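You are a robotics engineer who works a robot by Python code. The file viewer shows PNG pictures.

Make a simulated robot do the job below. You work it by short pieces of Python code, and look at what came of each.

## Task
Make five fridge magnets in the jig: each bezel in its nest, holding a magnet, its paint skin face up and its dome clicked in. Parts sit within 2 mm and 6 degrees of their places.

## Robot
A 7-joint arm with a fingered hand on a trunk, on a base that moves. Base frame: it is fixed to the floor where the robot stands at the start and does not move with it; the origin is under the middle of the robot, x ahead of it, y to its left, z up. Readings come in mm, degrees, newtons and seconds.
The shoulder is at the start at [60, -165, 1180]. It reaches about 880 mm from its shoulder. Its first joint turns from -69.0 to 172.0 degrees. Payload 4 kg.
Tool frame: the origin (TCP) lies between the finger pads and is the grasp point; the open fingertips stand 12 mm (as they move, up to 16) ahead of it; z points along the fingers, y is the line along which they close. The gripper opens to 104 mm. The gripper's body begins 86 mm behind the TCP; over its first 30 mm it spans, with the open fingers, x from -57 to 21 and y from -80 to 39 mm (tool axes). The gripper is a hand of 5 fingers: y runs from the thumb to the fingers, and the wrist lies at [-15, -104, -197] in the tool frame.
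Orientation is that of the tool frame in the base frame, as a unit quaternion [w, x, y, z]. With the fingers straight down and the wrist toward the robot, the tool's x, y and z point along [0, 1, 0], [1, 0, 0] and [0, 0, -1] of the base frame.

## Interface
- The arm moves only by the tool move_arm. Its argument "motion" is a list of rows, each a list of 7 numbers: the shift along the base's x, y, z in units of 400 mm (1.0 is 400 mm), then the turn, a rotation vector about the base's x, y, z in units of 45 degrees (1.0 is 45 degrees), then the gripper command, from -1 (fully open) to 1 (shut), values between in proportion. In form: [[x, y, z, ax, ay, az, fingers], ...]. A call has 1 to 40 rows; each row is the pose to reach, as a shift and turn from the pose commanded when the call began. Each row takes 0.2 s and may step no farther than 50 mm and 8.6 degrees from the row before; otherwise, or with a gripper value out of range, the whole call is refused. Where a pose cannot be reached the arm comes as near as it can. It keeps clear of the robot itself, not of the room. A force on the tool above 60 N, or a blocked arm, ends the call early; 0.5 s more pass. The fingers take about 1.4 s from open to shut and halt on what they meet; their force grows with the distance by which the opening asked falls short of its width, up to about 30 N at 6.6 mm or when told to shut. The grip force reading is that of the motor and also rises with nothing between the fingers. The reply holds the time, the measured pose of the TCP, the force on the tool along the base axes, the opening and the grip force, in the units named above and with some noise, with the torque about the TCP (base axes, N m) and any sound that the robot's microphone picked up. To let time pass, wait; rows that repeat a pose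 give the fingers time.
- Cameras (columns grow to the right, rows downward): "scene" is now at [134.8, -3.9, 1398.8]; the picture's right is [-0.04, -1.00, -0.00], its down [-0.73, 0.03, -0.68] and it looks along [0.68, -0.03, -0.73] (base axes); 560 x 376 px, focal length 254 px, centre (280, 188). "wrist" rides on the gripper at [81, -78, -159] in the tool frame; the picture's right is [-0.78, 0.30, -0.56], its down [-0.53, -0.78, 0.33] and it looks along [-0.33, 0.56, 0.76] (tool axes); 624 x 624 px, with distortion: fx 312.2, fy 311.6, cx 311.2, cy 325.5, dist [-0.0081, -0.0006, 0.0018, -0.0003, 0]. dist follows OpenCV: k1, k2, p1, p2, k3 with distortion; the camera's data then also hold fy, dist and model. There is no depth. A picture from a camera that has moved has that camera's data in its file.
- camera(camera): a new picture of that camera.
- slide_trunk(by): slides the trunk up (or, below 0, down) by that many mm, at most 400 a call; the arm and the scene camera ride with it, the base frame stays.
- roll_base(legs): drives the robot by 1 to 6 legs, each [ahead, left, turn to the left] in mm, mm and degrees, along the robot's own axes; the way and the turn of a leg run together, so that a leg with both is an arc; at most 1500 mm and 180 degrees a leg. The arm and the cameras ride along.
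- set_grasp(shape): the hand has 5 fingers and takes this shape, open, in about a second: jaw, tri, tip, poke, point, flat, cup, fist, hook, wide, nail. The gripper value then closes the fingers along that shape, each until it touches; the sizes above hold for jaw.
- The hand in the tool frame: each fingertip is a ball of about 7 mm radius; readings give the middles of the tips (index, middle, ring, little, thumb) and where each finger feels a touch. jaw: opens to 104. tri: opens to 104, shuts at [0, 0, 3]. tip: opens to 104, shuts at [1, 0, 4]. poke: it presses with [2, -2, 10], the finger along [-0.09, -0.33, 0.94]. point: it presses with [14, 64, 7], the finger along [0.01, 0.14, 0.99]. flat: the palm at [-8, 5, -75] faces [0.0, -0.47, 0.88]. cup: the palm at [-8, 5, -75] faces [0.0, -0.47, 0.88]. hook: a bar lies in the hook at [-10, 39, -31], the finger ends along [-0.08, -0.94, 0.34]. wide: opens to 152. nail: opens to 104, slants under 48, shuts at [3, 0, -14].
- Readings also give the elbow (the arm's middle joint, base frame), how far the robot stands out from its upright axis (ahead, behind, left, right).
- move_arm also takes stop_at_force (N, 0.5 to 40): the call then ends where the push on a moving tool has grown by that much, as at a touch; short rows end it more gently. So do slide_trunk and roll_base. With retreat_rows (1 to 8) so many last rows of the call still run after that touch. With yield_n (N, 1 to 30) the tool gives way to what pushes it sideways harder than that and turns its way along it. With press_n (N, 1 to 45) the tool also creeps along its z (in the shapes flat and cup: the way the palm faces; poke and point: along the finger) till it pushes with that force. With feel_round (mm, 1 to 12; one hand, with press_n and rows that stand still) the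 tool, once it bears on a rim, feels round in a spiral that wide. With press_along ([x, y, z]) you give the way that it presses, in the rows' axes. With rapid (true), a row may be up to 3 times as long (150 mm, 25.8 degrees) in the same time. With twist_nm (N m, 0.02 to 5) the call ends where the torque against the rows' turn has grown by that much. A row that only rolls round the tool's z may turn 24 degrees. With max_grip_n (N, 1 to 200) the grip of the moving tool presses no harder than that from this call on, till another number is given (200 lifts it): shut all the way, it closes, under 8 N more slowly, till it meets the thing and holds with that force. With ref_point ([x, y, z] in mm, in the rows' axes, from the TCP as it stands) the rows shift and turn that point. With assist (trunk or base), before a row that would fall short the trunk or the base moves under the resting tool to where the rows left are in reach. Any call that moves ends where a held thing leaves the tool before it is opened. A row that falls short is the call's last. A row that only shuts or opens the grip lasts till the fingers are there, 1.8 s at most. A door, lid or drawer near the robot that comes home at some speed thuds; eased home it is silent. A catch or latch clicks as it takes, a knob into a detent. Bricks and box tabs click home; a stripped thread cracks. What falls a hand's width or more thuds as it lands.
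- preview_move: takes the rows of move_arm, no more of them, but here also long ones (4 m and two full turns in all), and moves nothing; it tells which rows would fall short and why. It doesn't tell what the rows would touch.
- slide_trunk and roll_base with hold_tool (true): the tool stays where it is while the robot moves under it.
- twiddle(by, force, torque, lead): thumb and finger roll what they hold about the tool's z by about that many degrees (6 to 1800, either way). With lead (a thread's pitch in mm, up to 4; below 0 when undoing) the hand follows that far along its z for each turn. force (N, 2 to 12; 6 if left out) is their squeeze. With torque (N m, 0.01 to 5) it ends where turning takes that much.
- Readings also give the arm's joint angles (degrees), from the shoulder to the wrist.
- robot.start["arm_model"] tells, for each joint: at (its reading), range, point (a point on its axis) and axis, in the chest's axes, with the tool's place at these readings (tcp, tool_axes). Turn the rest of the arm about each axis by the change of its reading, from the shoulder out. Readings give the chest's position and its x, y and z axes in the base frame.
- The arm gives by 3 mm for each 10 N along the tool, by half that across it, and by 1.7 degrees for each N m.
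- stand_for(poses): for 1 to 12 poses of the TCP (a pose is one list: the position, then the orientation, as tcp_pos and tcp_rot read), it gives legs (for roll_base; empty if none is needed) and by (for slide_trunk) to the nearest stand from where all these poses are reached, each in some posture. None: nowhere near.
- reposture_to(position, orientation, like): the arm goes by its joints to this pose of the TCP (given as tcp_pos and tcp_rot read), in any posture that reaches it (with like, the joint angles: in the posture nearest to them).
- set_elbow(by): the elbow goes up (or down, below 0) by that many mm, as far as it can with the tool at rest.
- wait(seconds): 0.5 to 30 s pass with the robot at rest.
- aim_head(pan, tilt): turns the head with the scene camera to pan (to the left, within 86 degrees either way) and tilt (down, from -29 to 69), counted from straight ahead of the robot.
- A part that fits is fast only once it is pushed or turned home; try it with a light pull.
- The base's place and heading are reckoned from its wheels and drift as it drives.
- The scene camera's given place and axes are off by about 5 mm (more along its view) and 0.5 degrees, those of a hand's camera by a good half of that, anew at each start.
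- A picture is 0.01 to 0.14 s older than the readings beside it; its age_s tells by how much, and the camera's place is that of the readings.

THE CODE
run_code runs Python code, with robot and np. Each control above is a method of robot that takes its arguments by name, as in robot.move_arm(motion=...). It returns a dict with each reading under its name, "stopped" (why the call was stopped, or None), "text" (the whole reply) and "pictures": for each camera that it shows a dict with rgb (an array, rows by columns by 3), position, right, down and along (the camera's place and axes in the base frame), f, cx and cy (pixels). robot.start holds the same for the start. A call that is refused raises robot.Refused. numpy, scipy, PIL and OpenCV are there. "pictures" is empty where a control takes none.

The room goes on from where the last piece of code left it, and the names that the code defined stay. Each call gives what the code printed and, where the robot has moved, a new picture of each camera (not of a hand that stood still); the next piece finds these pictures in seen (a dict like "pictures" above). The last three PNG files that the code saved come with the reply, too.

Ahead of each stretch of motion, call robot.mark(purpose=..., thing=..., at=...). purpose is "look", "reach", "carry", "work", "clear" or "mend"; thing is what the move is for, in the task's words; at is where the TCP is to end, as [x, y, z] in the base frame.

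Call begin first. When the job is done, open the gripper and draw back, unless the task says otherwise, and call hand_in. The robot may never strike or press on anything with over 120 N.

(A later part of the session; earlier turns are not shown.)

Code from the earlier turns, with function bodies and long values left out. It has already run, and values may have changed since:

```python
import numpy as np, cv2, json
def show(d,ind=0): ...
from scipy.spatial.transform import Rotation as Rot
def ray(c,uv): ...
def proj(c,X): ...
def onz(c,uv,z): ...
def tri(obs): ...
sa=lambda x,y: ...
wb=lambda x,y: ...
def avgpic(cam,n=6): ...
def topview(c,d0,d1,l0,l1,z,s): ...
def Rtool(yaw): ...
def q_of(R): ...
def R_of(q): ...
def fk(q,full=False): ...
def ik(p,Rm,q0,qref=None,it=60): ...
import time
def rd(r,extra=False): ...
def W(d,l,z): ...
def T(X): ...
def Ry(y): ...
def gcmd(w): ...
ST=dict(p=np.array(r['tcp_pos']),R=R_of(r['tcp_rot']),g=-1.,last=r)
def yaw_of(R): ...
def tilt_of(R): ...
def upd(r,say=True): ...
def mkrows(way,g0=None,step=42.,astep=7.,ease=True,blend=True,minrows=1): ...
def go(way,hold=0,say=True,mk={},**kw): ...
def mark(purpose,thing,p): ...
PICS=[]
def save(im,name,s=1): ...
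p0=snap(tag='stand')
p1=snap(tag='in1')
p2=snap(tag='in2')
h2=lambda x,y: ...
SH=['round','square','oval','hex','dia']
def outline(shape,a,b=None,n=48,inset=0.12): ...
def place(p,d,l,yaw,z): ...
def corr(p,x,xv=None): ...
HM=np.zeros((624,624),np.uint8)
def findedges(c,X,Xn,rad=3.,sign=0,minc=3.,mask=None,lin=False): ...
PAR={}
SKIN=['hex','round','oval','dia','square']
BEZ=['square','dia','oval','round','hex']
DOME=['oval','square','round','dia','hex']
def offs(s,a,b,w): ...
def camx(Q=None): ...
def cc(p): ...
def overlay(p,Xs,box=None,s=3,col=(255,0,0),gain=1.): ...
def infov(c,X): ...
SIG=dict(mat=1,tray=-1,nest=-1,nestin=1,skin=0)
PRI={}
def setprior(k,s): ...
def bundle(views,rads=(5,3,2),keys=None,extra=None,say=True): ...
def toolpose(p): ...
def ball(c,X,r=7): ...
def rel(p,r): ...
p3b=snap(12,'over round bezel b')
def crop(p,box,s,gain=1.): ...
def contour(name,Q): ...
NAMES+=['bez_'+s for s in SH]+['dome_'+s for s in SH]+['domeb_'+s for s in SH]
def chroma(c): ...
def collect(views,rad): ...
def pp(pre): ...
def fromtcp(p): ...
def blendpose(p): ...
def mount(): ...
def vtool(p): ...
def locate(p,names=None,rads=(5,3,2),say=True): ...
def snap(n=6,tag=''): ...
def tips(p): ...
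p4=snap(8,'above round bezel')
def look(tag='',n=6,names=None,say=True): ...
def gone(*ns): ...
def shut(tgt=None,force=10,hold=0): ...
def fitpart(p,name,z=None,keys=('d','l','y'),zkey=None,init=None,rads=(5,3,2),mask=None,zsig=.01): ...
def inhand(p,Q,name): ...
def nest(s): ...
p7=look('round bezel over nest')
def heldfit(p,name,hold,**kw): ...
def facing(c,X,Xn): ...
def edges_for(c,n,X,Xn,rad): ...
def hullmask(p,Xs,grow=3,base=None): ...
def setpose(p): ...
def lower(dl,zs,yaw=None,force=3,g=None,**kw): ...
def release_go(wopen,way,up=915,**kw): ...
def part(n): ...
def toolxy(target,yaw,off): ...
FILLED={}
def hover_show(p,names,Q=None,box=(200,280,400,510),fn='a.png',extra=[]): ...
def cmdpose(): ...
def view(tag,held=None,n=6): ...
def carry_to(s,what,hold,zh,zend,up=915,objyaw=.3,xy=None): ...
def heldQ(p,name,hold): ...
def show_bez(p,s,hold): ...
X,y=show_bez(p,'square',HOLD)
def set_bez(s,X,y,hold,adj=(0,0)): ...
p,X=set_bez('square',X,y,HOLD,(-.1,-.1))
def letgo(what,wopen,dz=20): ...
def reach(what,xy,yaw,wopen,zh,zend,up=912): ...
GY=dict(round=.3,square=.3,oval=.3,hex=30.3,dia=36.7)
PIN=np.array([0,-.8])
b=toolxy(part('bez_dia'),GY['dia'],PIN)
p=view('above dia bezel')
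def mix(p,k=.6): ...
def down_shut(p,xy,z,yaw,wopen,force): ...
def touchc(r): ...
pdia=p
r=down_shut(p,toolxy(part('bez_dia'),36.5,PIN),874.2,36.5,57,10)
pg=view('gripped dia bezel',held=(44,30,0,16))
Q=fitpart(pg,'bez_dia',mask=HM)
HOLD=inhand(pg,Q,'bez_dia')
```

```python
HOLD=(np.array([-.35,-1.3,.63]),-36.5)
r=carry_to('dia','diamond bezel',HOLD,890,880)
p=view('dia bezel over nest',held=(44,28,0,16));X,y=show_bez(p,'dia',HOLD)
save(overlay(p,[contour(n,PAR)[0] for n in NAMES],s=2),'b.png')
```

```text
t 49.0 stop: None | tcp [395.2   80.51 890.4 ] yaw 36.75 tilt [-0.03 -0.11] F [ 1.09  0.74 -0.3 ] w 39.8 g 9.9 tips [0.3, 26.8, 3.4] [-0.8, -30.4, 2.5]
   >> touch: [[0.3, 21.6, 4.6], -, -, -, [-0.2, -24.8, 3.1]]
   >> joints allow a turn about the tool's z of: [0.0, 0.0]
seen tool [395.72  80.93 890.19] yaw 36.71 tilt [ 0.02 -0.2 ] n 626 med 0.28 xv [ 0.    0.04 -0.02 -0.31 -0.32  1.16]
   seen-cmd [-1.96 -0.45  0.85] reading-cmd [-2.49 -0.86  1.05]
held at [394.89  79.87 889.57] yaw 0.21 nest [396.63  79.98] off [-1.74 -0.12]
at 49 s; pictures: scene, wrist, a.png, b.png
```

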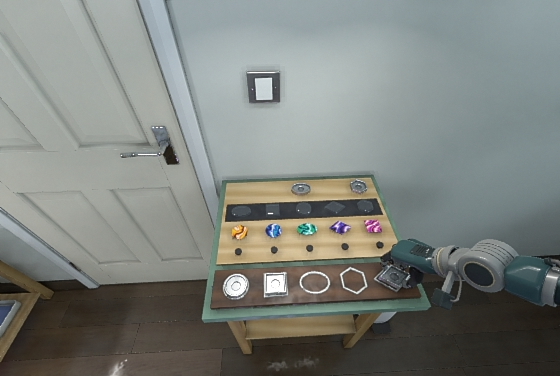

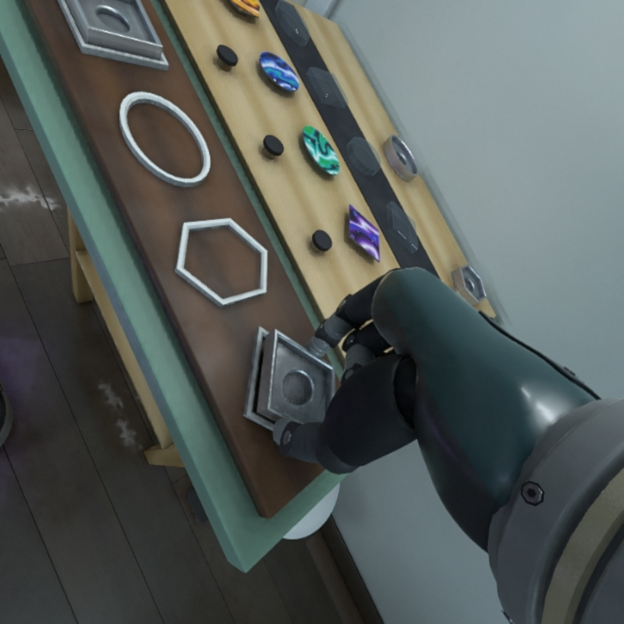

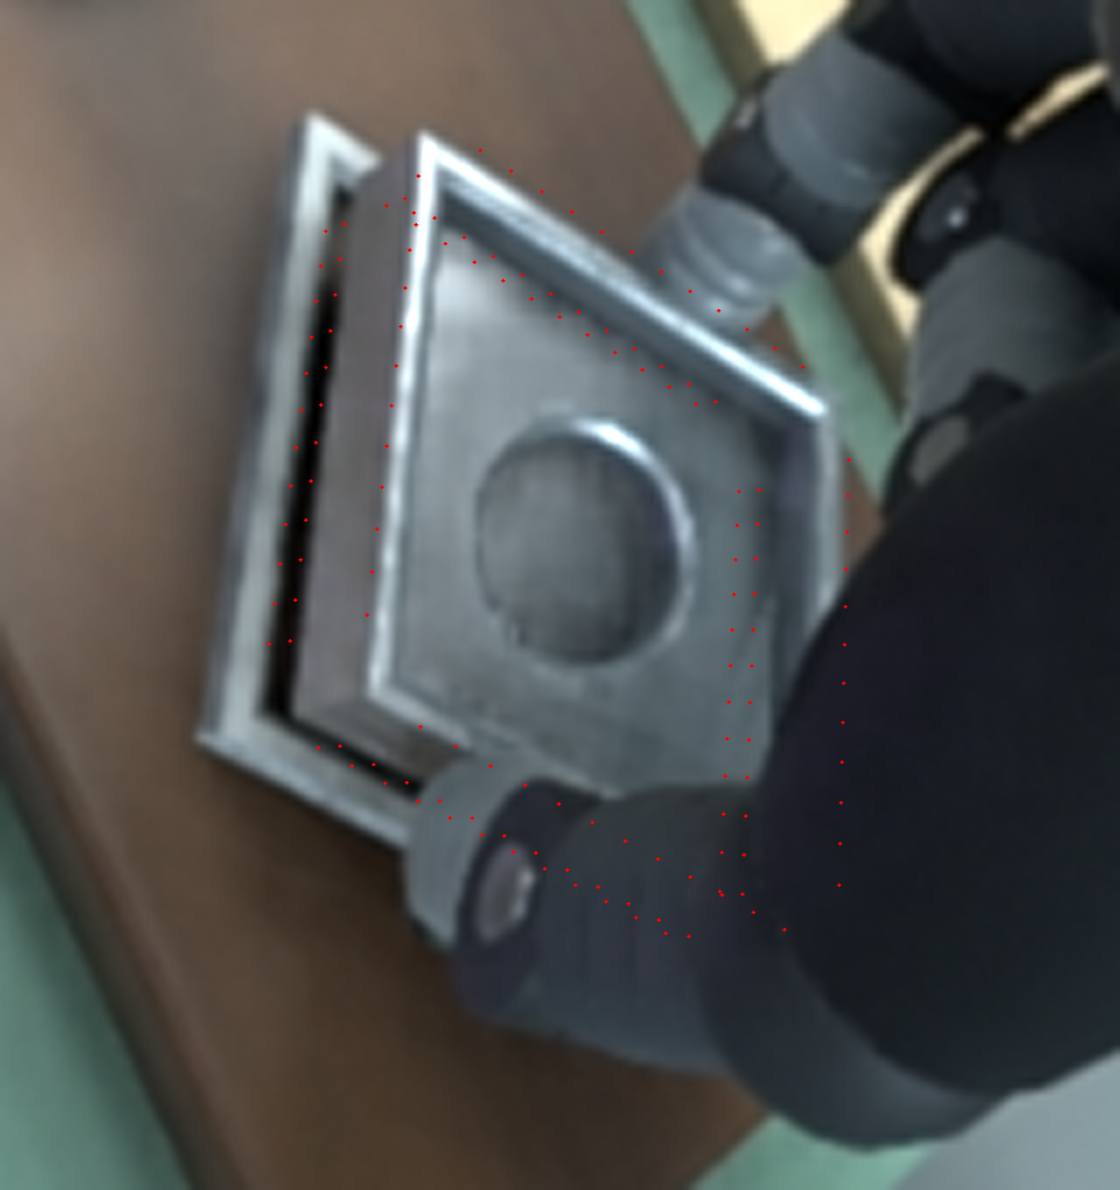

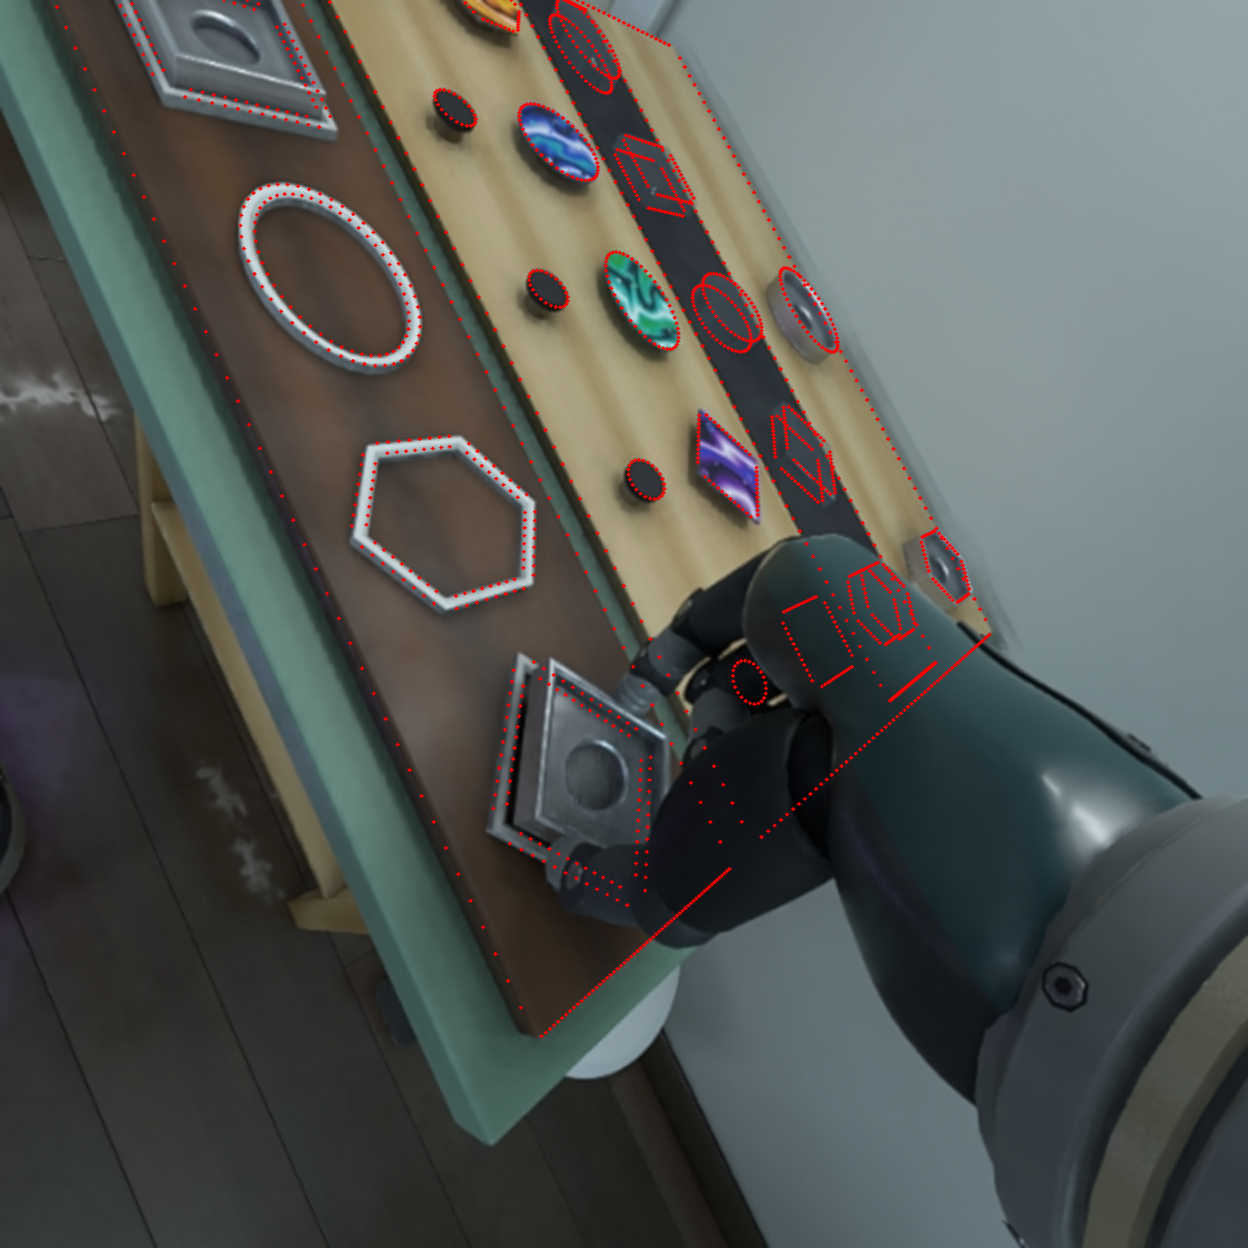

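```python
class Spy(dict):
    def __init__(s,*a): super().__init__(*a);s.used=set()
    def __getitem__(s,k): s.used.add(k);return super().__getitem__(k)
def bundle(views,rads=(2.5,2),say=True,iters=5,ties=None):
    keys=list(PAR);ki={k:i for i,k in enumerate(keys)};nk=len(keys);N=nk+6*len(views)
    for rad in rads:
        obs=collect(views,rad)
        for it in range(iters):
            C={};dC={}
            for n in {o[1] for o in obs}:
                S=Spy(PAR);C[n]=contour(n,S)[0];dC[n]={}
                for k in S.used:
                    Q=dict(PAR);Q[k]+=.01;dC[n][k]=(contour(n,Q)[0]-C[n])/.01
            H=np.zeros((N,N));g=np.zeros(N);meds=[]
            for vi,p in enumerate(views):
                ob=[o for o in obs if o[0]==vi]
                X=np.vstack([C[o[1]][o[2]] for o in ob]);E=np.vstack([o[3] for o in ob]);Nn=np.vstack([o[4] for o in ob])
                c=cc(p);f=lambda c,X:((proj(c,X)-E)*Nn).sum(1);e=f(c,X);meds.append((len(e),np.median(abs(e))))
                J=np.zeros((len(e),N))
                for j in range(6):
                    dx=np.zeros(6);dx[j]=1e-3;J[:,nk+6*vi+j]=J[:,ki['c%d'%j]]=(f(corr(p,camx(),p['xv']+dx),X)-e)/1e-3
                G=np.array([(f(c,X+np.eye(3)[j]*.01)-e)/.01 for j in range(3)]).T;a=0
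                for o in ob:
                    m=len(o[2])
                    for k,d in dC[o[1]].items(): J[a:a+m,ki[k]]=(G[a:a+m]*d[o[2]]).sum(1)
                    a+=m
                w=.36/.09/(1+(e/.3)**2)*.5
                H+=J.T@(J*w[:,None]);g+=J.T@(w*e)
                s=slice(nk+6*vi,nk+6*vi+6);H[s,s]+=np.diag(1/p['vs']**2);g[s]+=p['xv']/p['vs']**2
            for k,i in ki.items(): H[i,i]+=1/PRI[k][1]**2;g[i]+=(PAR[k]-PRI[k][0])/PRI[k][1]**2
            for co,val,sg in (ties or []):
                v=np.zeros(N)
                for k,a in co.items(): v[ki[k]]=a
                e=sum(PAR[k]*a for k,a in co.items())-val;H+=np.outer(v,v)/sg**2;g+=v*e/sg**2
            dx=-np.linalg.solve(H,g)
            for k,i in ki.items(): PAR[k]=float(PAR[k]+dx[i])
            for vi,p in enumerate(views): p['xv']=p['xv']+dx[nk+6*vi:nk+6*vi+6]
    if say:
        for p,m in zip(views,meds): print(p['tag'],m[0],'%.2f'%m[1],p['xv'])
    return dict(zip(keys,np.sqrt(np.diag(np.linalg.inv(H)))))
print([(i,q['tag']) for i,q in enumerate(PICS)])
byTag=lambda t:[q for q in PICS if q['tag']==t][-1]
p3b.setdefault('names',list(p4['names']))
VIEWS=[p0,p1,p2,p3b,p4,p7,byTag('above square bezel'),byTag('square bezel over nest'),pdia,p]
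for k in PRI:
    if k[0]!='c': PRI[k]=(PAR[k],5.)
t0=time.time();sd=bundle(VIEWS);print(time.time()-t0)
def report():
    pp(('c','z_','h_','yaw','nw','jig','r_','tray','mat'))
    for pre in('nest_','skin_','dome_','bez_'):
        for s in SH: print(pre+s,np.array([PAR.get(pre+s+'_'+a,0) for a in 'dlyab']))
    print(np.array([part('mag%d'%i) for i in range(5)]))
report()
locate(p);setpose(p);X,y=show_bez(p,'dia',HOLD)
```

```text
[(0, 'stand'), (1, 'in1'), (2, 'in2'), (3, 'over round bezel'), (4, 'over round bezel b'), (5, 'above round bezel'), (6, 'at round bezel'), (7, 'gripped round bezel'), (8, 'round bezel over nest'), (9, 'round bezel lowered'), (10, 'above square bezel'), (11, 'at square bezel'), (12, 'gripped square bezel'), (13, 'square bezel over nest'), (14, 'square bezel lowered'), (15, 'above dia bezel'), (16, 'gripped dia bezel'), (17, 'dia bezel over nest')]
stand 471 0.10 [-0.02  0.04  0.02  0.18 -0.09  0.19]
in1 844 0.09 [ 0.04  0.03  0.02  0.37  0.04 -0.47]
in2 722 0.11 [-0.06 -0.03  0.02  0.29 -0.35 -0.26]
over round bezel b 366 0.10 [-0.01 -0.02 -0.03 -0.27 -0.4   0.08]
above round bezel 326 0.10 [ 0.04 -0.   -0.08  0.26  0.82  0.26]
round bezel over nest 478 0.14 [ 0.01  0.02  0.04 -0.38 -0.07  0.28]
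above square bezel 271 0.11 [ 0.06 -0.07  0.   -0.22  0.44  1.01]
square bezel over nest 645 0.11 [-0.04  0.01  0.   -0.3  -0.03 -0.52]
above dia bezel 308 0.10 [ 0.01  0.01 -0.02 -0.12 -0.43 -0.82]
dia bezel over nest 622 0.18 [-0.05 -0.   -0.    0.22  0.03  0.26]
3.5704996585845947
c0=-0.07(0.05) c1=-0.17(0.05) c2=-0.21(0.05) c3=0.60(1.00) c4=-0.58(0.80) c5=0.16(1.24) yawT=0.28(0.06) z_nest=868.33(1.52) z_skin=868.29(1.51) z_mag=870.64(1.52) z_tray=858.16(1.52) z_mat=859.55(1.51) r_mag=9.85(0.09) mat_d=638.49(0.63) mat_l=281.64(0.62) mat_a=250.33(0.28) mat_b=35.08(0.05) tray_d=618.59(0.64) tray_l=281.43(0.63) tray_a=260.29(0.31) tray_b=154.98(0.18) nw=4.05(0.09) z_bez=872.90(1.52) h_dome=9.66(0.12) jig_d=396.36(3.55) jig_l=280.40(0.65) jig_a=260.40(0.30) jig_b=48.36(3.55) z_jig=861.98(1.53)
nest_round [395.52 480.89   0.    32.4   34.  ]
nest_square [395.85 380.72   0.    29.99  31.  ]
nest_oval [396.23 280.29   0.    38.55  28.46]
nest_hex [396.82 180.39   0.    31.13  32.  ]
nest_dia [397.17  80.1    0.    48.84  35.75]
skin_round [558.17 381.51   0.01  23.95  24.  ]
skin_square [558.38  80.99  -0.63  20.12  21.5 ]
skin_oval [558.56 281.25   0.03  30.    20.  ]
skin_hex [558.02 481.8    0.19  22.45  22.  ]
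skin_dia [558.34 181.38  -1.94  32.93  26.41]
dome_round [638.64 281.77   0.21  23.96  24.5 ]
dome_square [638.26 381.87   0.23  21.36  21.7 ]
dome_oval [637.74 481.97   0.38  29.87  19.93]
dome_hex [639.46  81.34   0.38  22.41  23.  ]
dome_dia [639.3  182.14   1.04  33.58  24.25]
bez_round [724.41 181.94   0.2   27.9   27.3 ]
bez_square [722.66 482.46   0.19  25.33  24.6 ]
bez_oval [723.78 282.19   0.27  33.9   23.94]
bez_hex [720.53  83.53   0.01  23.96  25.8 ]
bez_dia [723.08 382.33   0.34  40.59  29.94]
[[492.6  481.33]
 [493.13 381.17]
 [493.62 280.97]
 [493.91 180.91]
 [494.64  80.64]]
seen tool [395.23  80.23 890.94] yaw 36.69 tilt [-0.05 -0.21] n 619 med 0.18 xv [-0.05 -0.01 -0.    0.24  0.03  0.27]
held at [394.4   79.17 890.31] yaw 0.19 nest [397.17  80.1 ] off [-2.77 -0.93]
at 49 s; pictures: a.png
```

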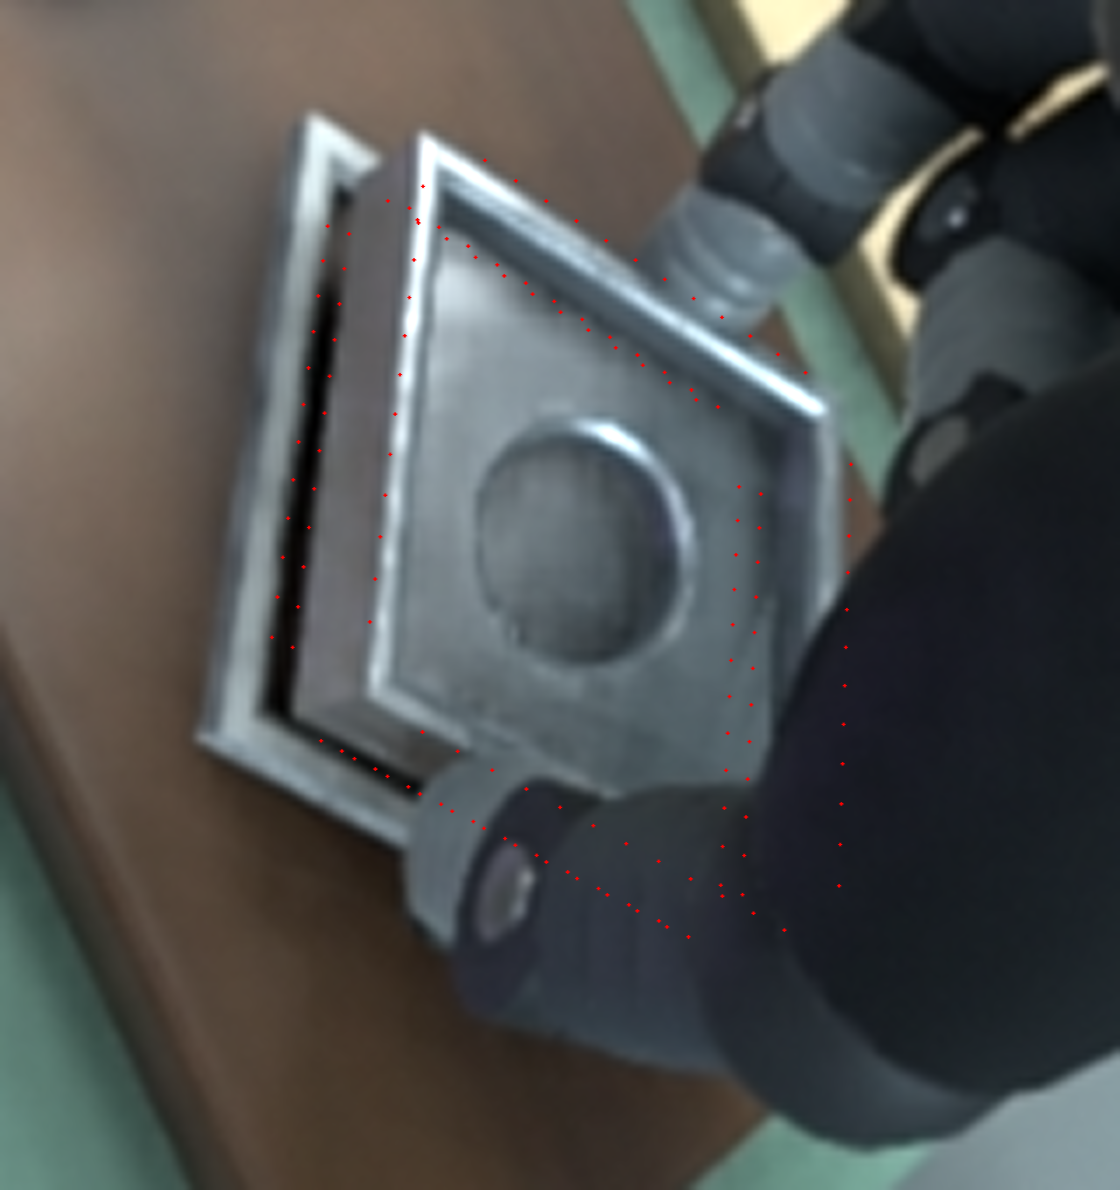

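```python
gone('jig')
PAR['z_nb']=864.3;PRI['z_nb']=(864.3,3.)
_c2=contour
def contour(name,Q):
    if name.startswith('nestb_'):
        s=name.split('_')[1];b='nest_'+s;p_,nn=outline(s,Q[b+'_a'],Q[b+'_b'],48)
        return place(p_,Q[b+'_d'],Q[b+'_l'],Q['yawT'],Q['z_nb']),place(p_+nn,Q[b+'_d'],Q[b+'_l'],Q['yawT'],Q['z_nb'])
    return _c2(name,Q)
SIG['nestb']=-1
_ef3=edges_for
def edges_for(c,n,X,Xn,rad):
    if n.startswith('nestb_'):
        idx,e,nn=_ef3(c,n,X,Xn,min(rad,1.5));ok=facing(c,X[idx],Xn[idx])>.35
        return idx[ok],e[ok],nn[ok]
    return _ef3(c,n,X,Xn,rad)
NB=['nestb_'+s for s in SH];NAMES+=NB
for q in PICS:
    q['names']=[n for n in q.get('names',p4['names']) if n!='jig']+([] if q in () else [])
    if q['tag'] not in('stand','in1'): q['names']+=NB
k_=np.pi/180;TIES=[]
rows={'nest':(['nest_'+s for s in SH],396.3),'mag':(['mag%d'%i for i in range(5)],493.6),'skin':(['skin_'+s for s in SKIN],558.5),'dome':(['dome_'+s for s in DOME],638.6),'bez':(['bez_'+s for s in BEZ],723.7)}
for rn,(ns,dr) in rows.items():
    for i,n in enumerate(ns):
        if i!=2: TIES.append(({n+'_d':1,ns[2]+'_d':-1,'yawT':100*(2-i)*k_},0,.05))
        if n!='skin_oval': TIES.append(({n+'_l':1,'skin_oval_l':-1,'yawT':-(dr-558.5)*k_},100*(2-i),.05))
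        if n+'_y' in PAR: TIES.append(({n+'_y':1,'yawT':-1},0,.05))
for s in SH:
    for a in 'ab': TIES.append(({'skin_%s_%s'%(s,a):1,'dome_%s_%s'%(s,a):-1},0,.1))
for s in('round','square','oval','hex'): TIES.append(({'bez_%s_a'%s:1,'dome_%s_a'%s:-1},3.95,.1))
PAR.update(bez_hex_d=724.7,bez_hex_l=82.1,bez_hex_a=26.4,skin_dia_y=.3,skin_dia_a=33.7,skin_dia_b=25.,dome_dia_b=25.,skin_square_a=21.3,skin_square_y=.3)
for i,v in zip((3,4,5),(.86,-.15,-.14)): PRI['c%d'%i]=(v,.3)
sd=bundle(VIEWS,rads=(2.5,2,1.5),ties=TIES);report()
locate(pg,rads=(3,2,1.5));Q=fitpart(pg,'bez_dia',mask=HM,keys=('d','l'));print(inhand(pg,Q,'bez_dia'))
locate(p,rads=(2,1.5));setpose(p);X,y=show_bez(p,'dia',HOLD)
```

```text
stand 435 0.10 [-0.02  0.05  0.01  0.36 -0.07  0.52]
in1 657 0.12 [ 0.05  0.04  0.02  0.49  0.09 -0.34]
in2 710 0.13 [-0.06  0.    0.03  0.06 -0.43 -0.24]
over round bezel b 352 0.10 [-0.01 -0.03 -0.03 -0.45 -0.35  0.14]
above round bezel 315 0.11 [ 0.04 -0.03 -0.09  0.16  0.86  0.28]
round bezel over nest 437 0.13 [ 0.03  0.01  0.04 -0.04 -0.05  0.36]
above square bezel 271 0.10 [ 0.05 -0.07  0.   -0.1   0.6   0.87]
square bezel over nest 560 0.12 [-0.02  0.01 -0.   -0.17 -0.07 -0.37]
above dia bezel 309 0.09 [ 0.01  0.01 -0.01 -0.28 -0.45 -1.14]
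dia bezel over nest 602 0.20 [-0.06 -0.    0.01  0.06 -0.57  0.24]
c0=-0.05(0.05) c1=-0.19(0.05) c2=-0.20(0.05) c3=0.88(0.28) c4=-0.26(0.28) c5=-0.06(0.29) yawT=0.27(0.05) z_nest=868.95(0.39) z_skin=868.87(0.38) z_mag=871.13(0.40) z_tray=858.73(0.41) z_mat=860.09(0.38) r_mag=9.84(0.08) mat_d=638.14(0.37) mat_l=281.72(0.36) mat_a=249.87(0.09) mat_b=34.98(0.03) tray_d=618.15(0.38) tray_l=281.54(0.37) tray_a=259.79(0.13) tray_b=154.75(0.10) nw=4.05(0.09) z_bez=873.48(0.40) h_dome=9.55(0.10) jig_d=395.96(5.00) jig_l=280.68(5.00) jig_a=259.74(5.00) jig_b=47.96(5.00) z_jig=862.95(5.00) z_nb=864.85(0.39)
nest_round [395.2  480.51   0.    32.34  34.  ]
nest_square [395.65 380.51   0.    29.93  31.  ]
nest_oval [396.13 280.5    0.    38.61  28.44]
nest_hex [396.62 180.51   0.    31.08  32.  ]
nest_dia [397.08  80.51   0.    48.63  35.76]
skin_round [557.83 381.29   0.27  23.92  24.25]
skin_square [559.27  81.29   0.27  21.4   21.6 ]
skin_oval [558.32 281.29   0.27  29.89  19.93]
skin_hex [557.37 481.3    0.27  22.49  22.5 ]
skin_dia [558.79 181.29   0.27  33.77  24.93]
dome_round [638.23 281.66   0.27  23.93  24.25]
dome_square [637.76 381.66   0.27  21.39  21.6 ]
dome_oval [637.29 481.66   0.28  29.87  19.93]
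dome_hex [639.17  81.66   0.27  22.41  22.5 ]
dome_dia [638.69 181.7    0.27  33.77  24.93]
bez_round [723.66 182.07   0.27  27.85  27.3 ]
bez_square [722.19 482.09   0.27  25.32  24.6 ]
bez_oval [723.15 282.07   0.27  33.82  23.87]
bez_hex [724.11  82.07   0.27  26.37  25.8 ]
bez_dia [722.63 382.09   0.27  40.57  29.88]
[[492.37 480.97]
 [492.85 380.98]
 [493.33 280.97]
 [493.81 180.98]
 [494.29  80.98]]
seen tool [723.49 382.82 874.03] yaw 36.32 tilt [-0.04 -0.  ] n 258 med 0.09 xv [-0.03  0.04 -0.1  -0.42 -0.12 -0.41]
bez_dia fit [722.94 382.42 873.48] n 21 med 0.14
(array([ 0.  , -0.69,  0.55]), np.float64(-36.05188101136603))
seen tool [395.25  80.82 891.04] yaw 36.67 tilt [-0.06 -0.22] n 602 med 0.19 xv [-0.07 -0.    0.01  0.04 -0.6   0.25]
held at [394.41  79.76 890.42] yaw 0.17 nest [397.08  80.51] off [-2.67 -0.75]
at 49 s; pictures: a.png
```

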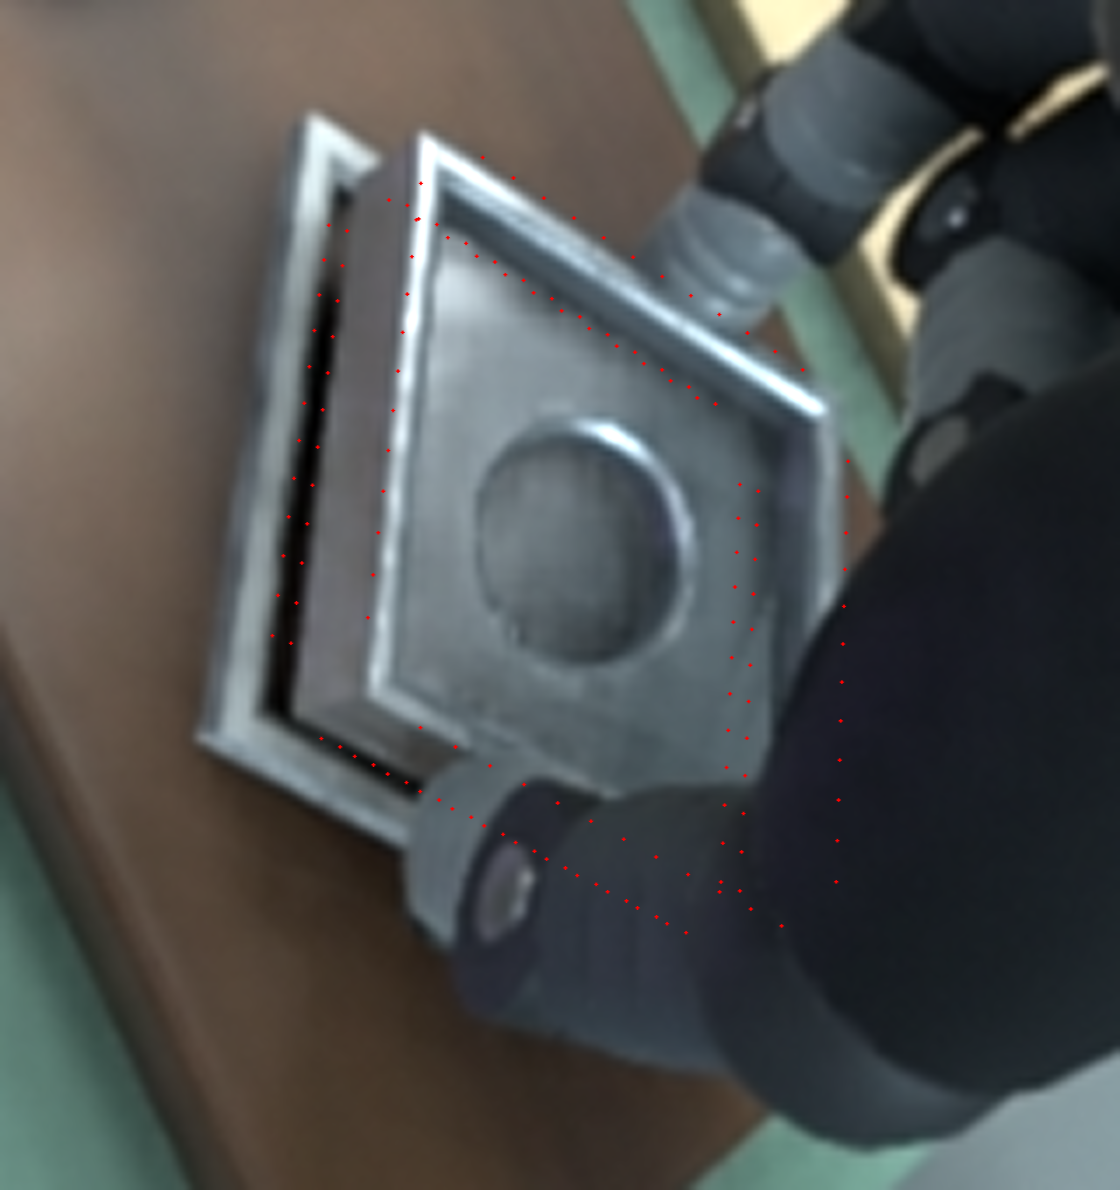

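```python
def resid(p):
    c=cc(p)
    for _,n,idx,e,nn in collect([p],1.5):
        r_=((proj(c,contour(n,PAR)[0][idx])-e)*nn).sum(1);print('%s n%d m%.2f s%.2f;'%(n,len(idx),np.median(r_),np.std(r_)),end=' ')
    print()
resid(p)
save(overlay(p,[contour(n,PAR)[0] for n in NAMES],(100,80,400,320),s=4.5,gain=1.3),'a.png')
```

```text
mat n96 m-0.08 s0.32; tray n54 m0.04 s0.27; nest_square n1 m-0.22 s0.00; nest_oval n29 m-0.20 s0.25; nest_hex n32 m0.14 s0.19; nest_dia n1 m0.73 s0.00; nestin_oval n25 m-0.32 s0.58; nestin_hex n24 m-0.04 s0.38; skin_round n27 m0.04 s0.41; skin_oval n28 m0.11 s0.29; skin_hex n7 m-0.09 s0.11; skin_dia n21 m0.09 s0.21; mag1 n13 m-0.07 s0.15; mag2 n13 m-0.02 s0.10; mag3 n13 m0.08 s0.10; bez_oval n29 m0.54 s0.45; bez_hex n27 m0.33 s0.53; dome_round n13 m0.05 s0.64; dome_square n10 m-0.81 s0.19; dome_oval n1 m0.36 s0.00; dome_dia n13 m-0.61 s0.72; domeb_round n23 m0.03 s0.21; domeb_square n24 m0.40 s0.26; domeb_oval n22 m0.18 s0.15; domeb_dia n23 m0.38 s0.23; nestb_square n12 m0.02 s0.09; nestb_oval n13 m-0.18 s0.18; nestb_hex n8 m0.04 s0.03;
at 49 s; pictures: a.png
```

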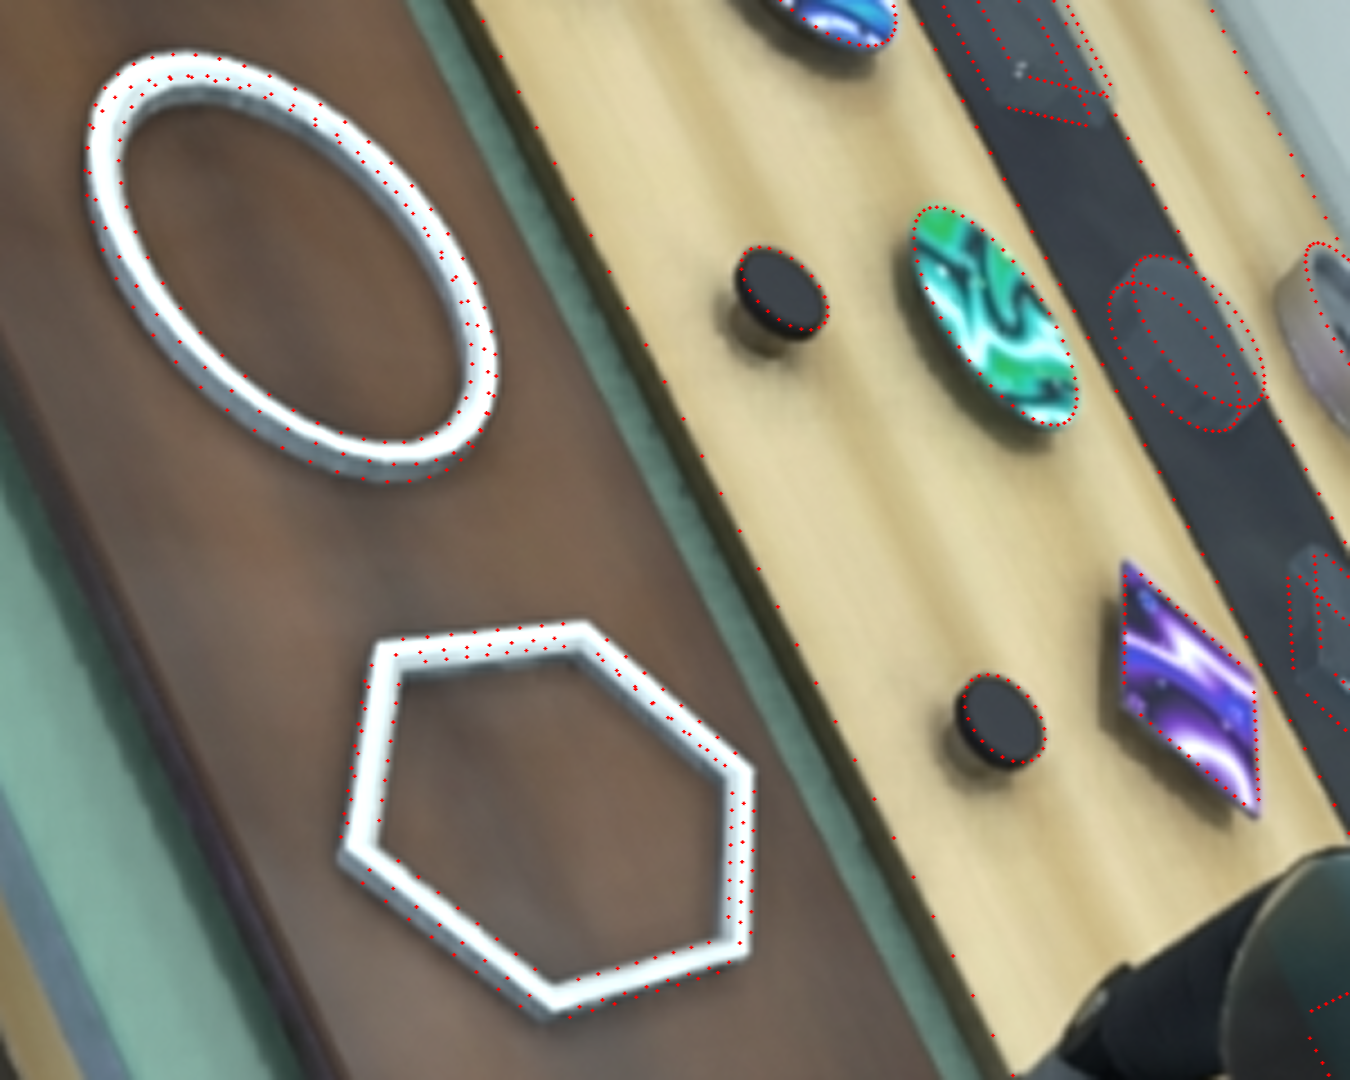

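```python
HOLD=(np.array([-.2,-1.2,.55]),-36.4)
ZB=879.6
def approach(p,s,hold,name,ztop,objyaw=.27,k=.8,xy=None):
    """bring held part's reference plane to ztop, over the nest, taking out share k of the seen error"""
    setpose(p);Q,X,y=heldQ(p,name,hold);here=T(ST['p']);d=((nest(s) if xy is None else xy)-X[:2])*k
    z1=here[2]+ztop-X[2]
    return lower(here[:2]+d,[here[2]+(z1-here[2])*.5,z1,z1],yaw=yaw_of(ST['R'])+(objyaw-y)*k,force=None)
def set_bez(s,X,y,hold,k=.6):
    here=T(ST['p']);d=(nest(s)-X[:2])*k;zc=ZB+hold[0][2]
    zs=[z for z in [zc+8,zc+5.5,*np.arange(zc+4.3,zc-3,-1.1)] if z<here[2]-.5]
    r=lower(here[:2]+d,zs,yaw=yaw_of(ST['R'])+(.27-y)*k,force=3)
    p=view(s+' bezel lowered',held=(44,30,0,16));X,y=show_bez(p,s,hold);return p,X
r=approach(p,'dia',HOLD,'bez_dia',ZB+6)
p=view('dia bezel near nest',held=(44,28,0,16));X,y=show_bez(p,'dia',HOLD)
if np.linalg.norm(X[:2]-nest('dia'))<1.3: p,X=set_bez('dia',X,y,HOLD)
```

```text
t 49.8 stop: None | tcp [399.58  82.47 886.7 ] yaw 36.82 tilt [ 0.33 -0.08] F [ 0.12 -0.49 -1.2 ] w 39.8 g 10.6 tips [0.3, 26.8, 3.4] [-0.8, -30.4, 2.5]
   >> touch: [[-0.1, 22.0, 4.0], -, -, -, [-0.1, -25.3, 2.6]]
   >> joints allow a turn about the tool's z of: [0.0, 0.0]
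seen tool [399.33  81.47 885.55] yaw 36.68 tilt [ 0.37 -0.18] n 589 med 0.21 xv [-0.07  0.05  0.05 -0.05  0.75 -0.06]
   seen-cmd [-0.45 -0.34  1.1 ] reading-cmd [-0.2   0.66  2.25]
held at [398.49  80.59 885.  ] yaw 0.28 nest [397.08  80.51] off [1.41 0.09]
at 50 s; pictures: scene, wrist, a.png
```

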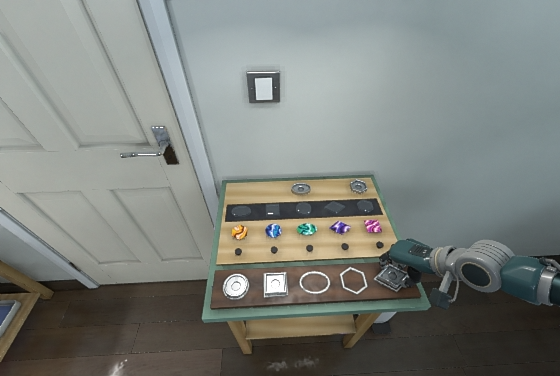

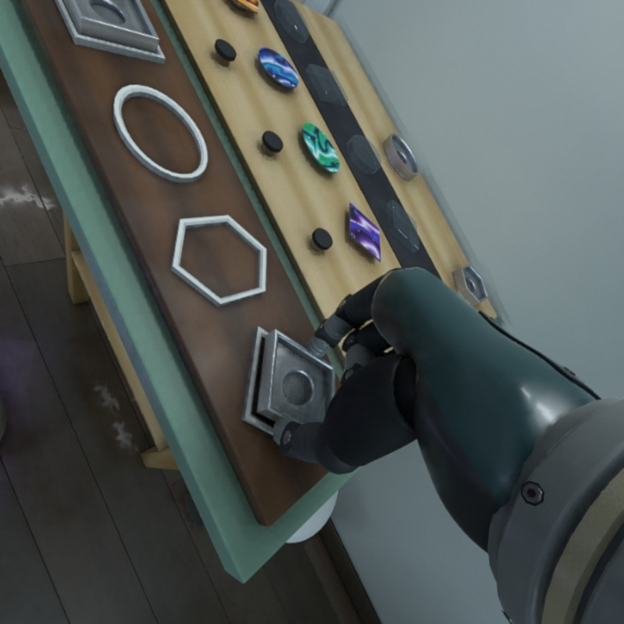

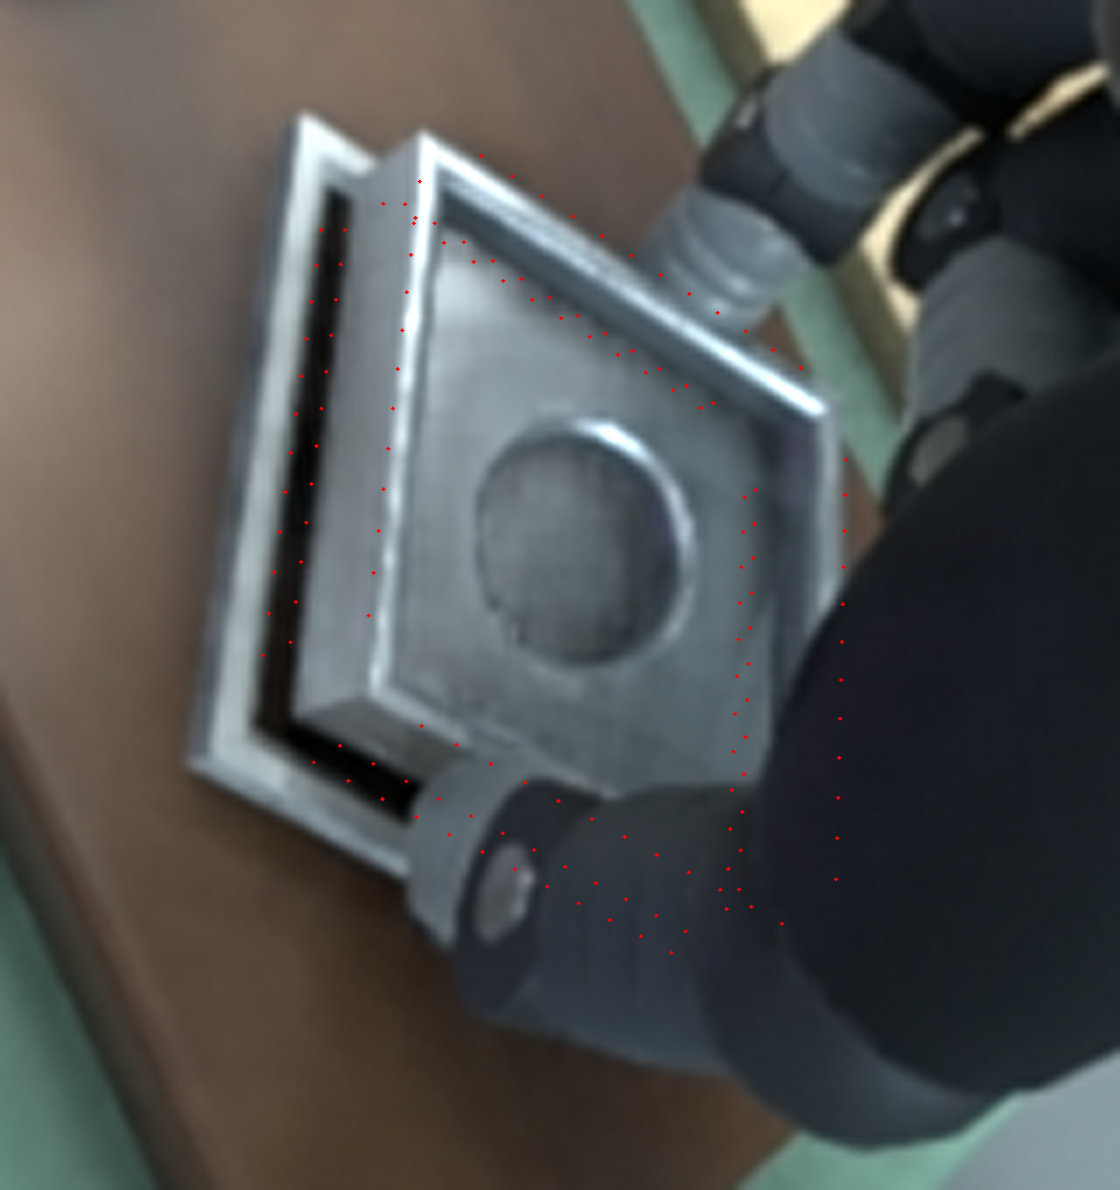

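```python
p,X=set_bez('dia',X,y,HOLD,k=.55)
```

```text
t 51.4 stop: stopped in row 6: the force on the tool changed by as much as was asked; the commanded pose now lies on the row's line, as far along as the tool got | tcp [400.2   82.33 882.7 ] yaw 36.74 tilt [-0.22  0.53] F [ 0.44 -0.23  0.1 ] w 39.5 g 10.3 tips [-0.9, 25.4, 4.0] [-0.8, -30.4, 2.5]
   >> touch: [[-0.3, 21.5, 4.5], -, -, -, [-0.8, -25.3, 2.8]]
   >> joints allow a turn about the tool's z of: [0.0, 0.0]
   >> stopped in row 6: the force on the tool changed by as much as was asked; the commanded pose now lies on the row's line, as far along as the tool got
seen tool [398.51  81.83 882.44] yaw 36.66 tilt [-0.19  0.4 ] n 602 med 0.20 xv [-0.08  0.09 -0.01 -0.87  1.09 -0.59]
   seen-cmd [-0.34 -0.52  0.97] reading-cmd [ 1.36 -0.02  1.24]
held at [397.66  80.96 881.88] yaw 0.26 nest [397.08  80.51] off [0.58 0.45]
at 51 s; pictures: scene, wrist, a.png
```

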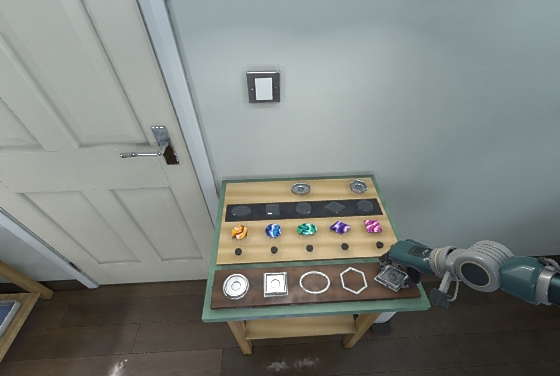

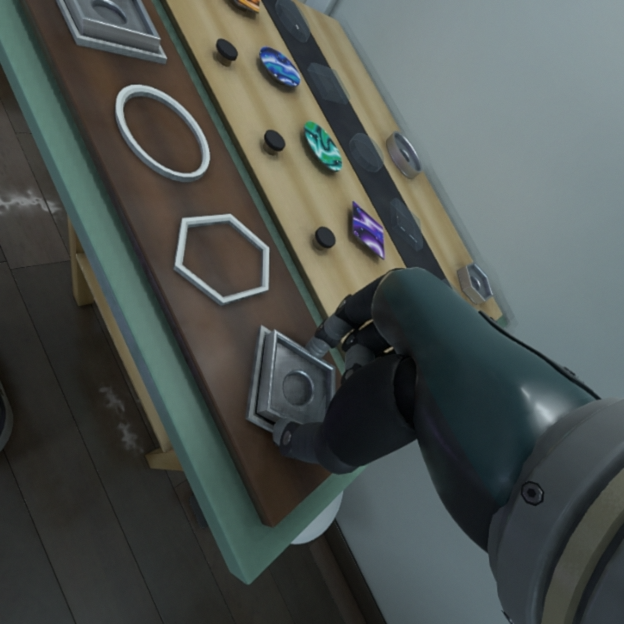

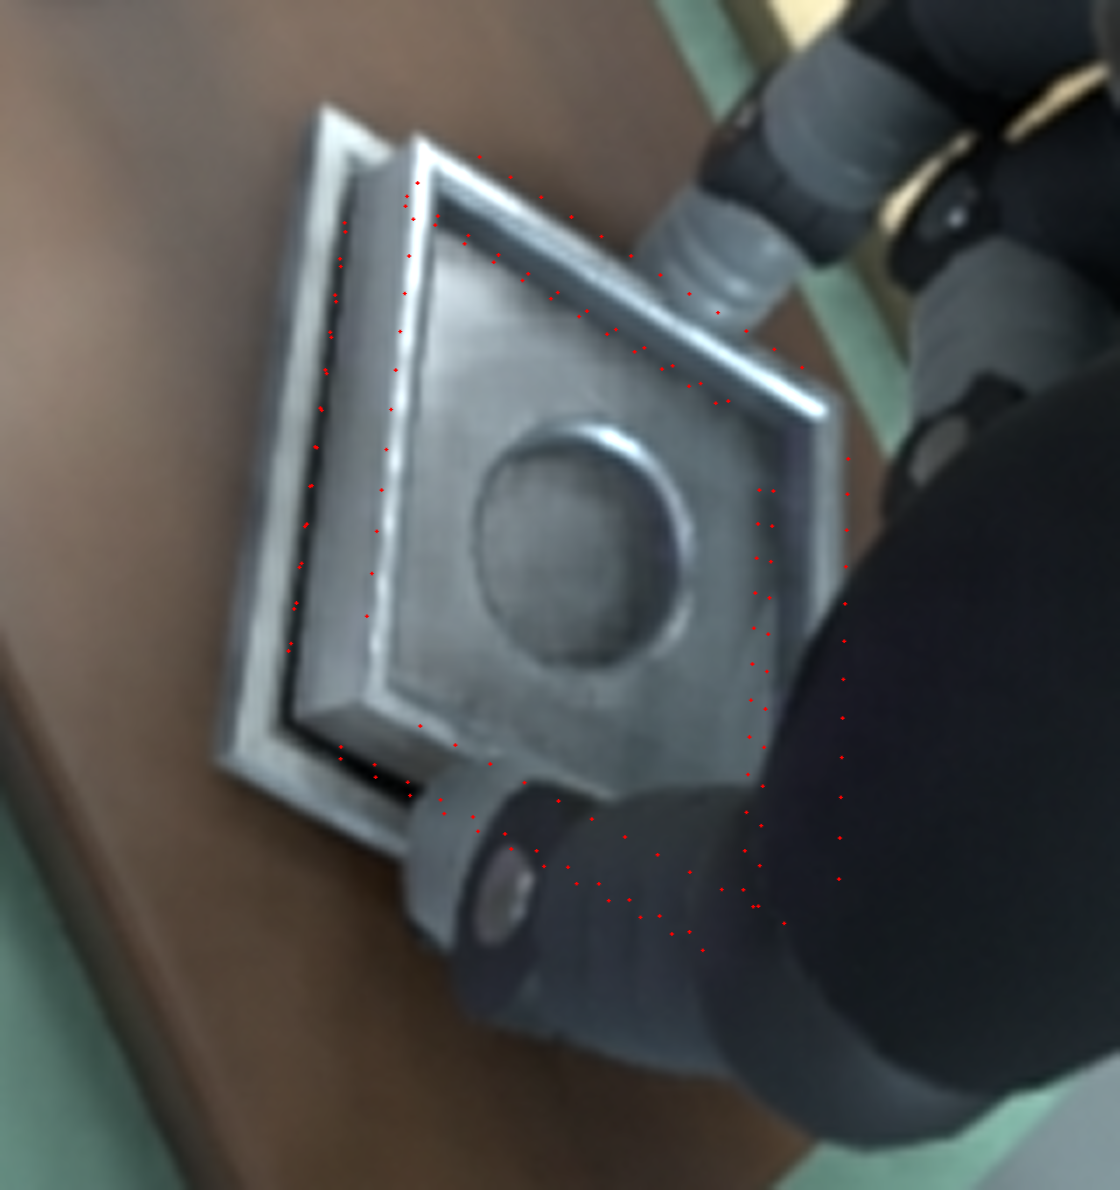

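```python
here=T(ST['p'])
r=lower(here[:2]+[-.6,-.4],here[2]-np.array([.3,1,1.8,2.6,3.4,4.2,5]),force=4)
p=view('dia bezel lowered 2',held=(44,28,0,16));X,y=show_bez(p,'dia',HOLD)
```

```text
t 53.6 stop: stopped in row 7: the force on the tool changed by as much as was asked; the commanded pose now lies on the row's line, as far along as the tool got | tcp [399.86  80.95 878.9 ] yaw 36.66 tilt [-0.11  0.5 ] F [ 1.28 -0.61  1.4 ] w 40.1 g 9.9 tips [-0.9, 25.4, 4.0] [-0.1, -30.3, 3.4]
   >> touch: [[0.2, 22.7, 5.1], -, -, -, [0.3, -25.3, 3.3]]
   >> joints allow a turn about the tool's z of: [0.0, 0.0]
   >> stopped in row 7: the force on the tool changed by as much as was asked; the commanded pose now lies on the row's line, as far along as the tool got
seen tool [398.51  81.01 879.75] yaw 36.67 tilt [-0.11  0.44] n 598 med 0.21 xv [-0.08  0.01 -0.03 -0.32 -0.16 -0.65]
   seen-cmd [ 0.4  -1.04  0.64] reading-cmd [ 1.74 -1.11 -0.21]
held at [397.67  80.14 879.19] yaw 0.27 nest [397.08  80.51] off [ 0.59 -0.37]
at 54 s; pictures: scene, wrist, a.png
```

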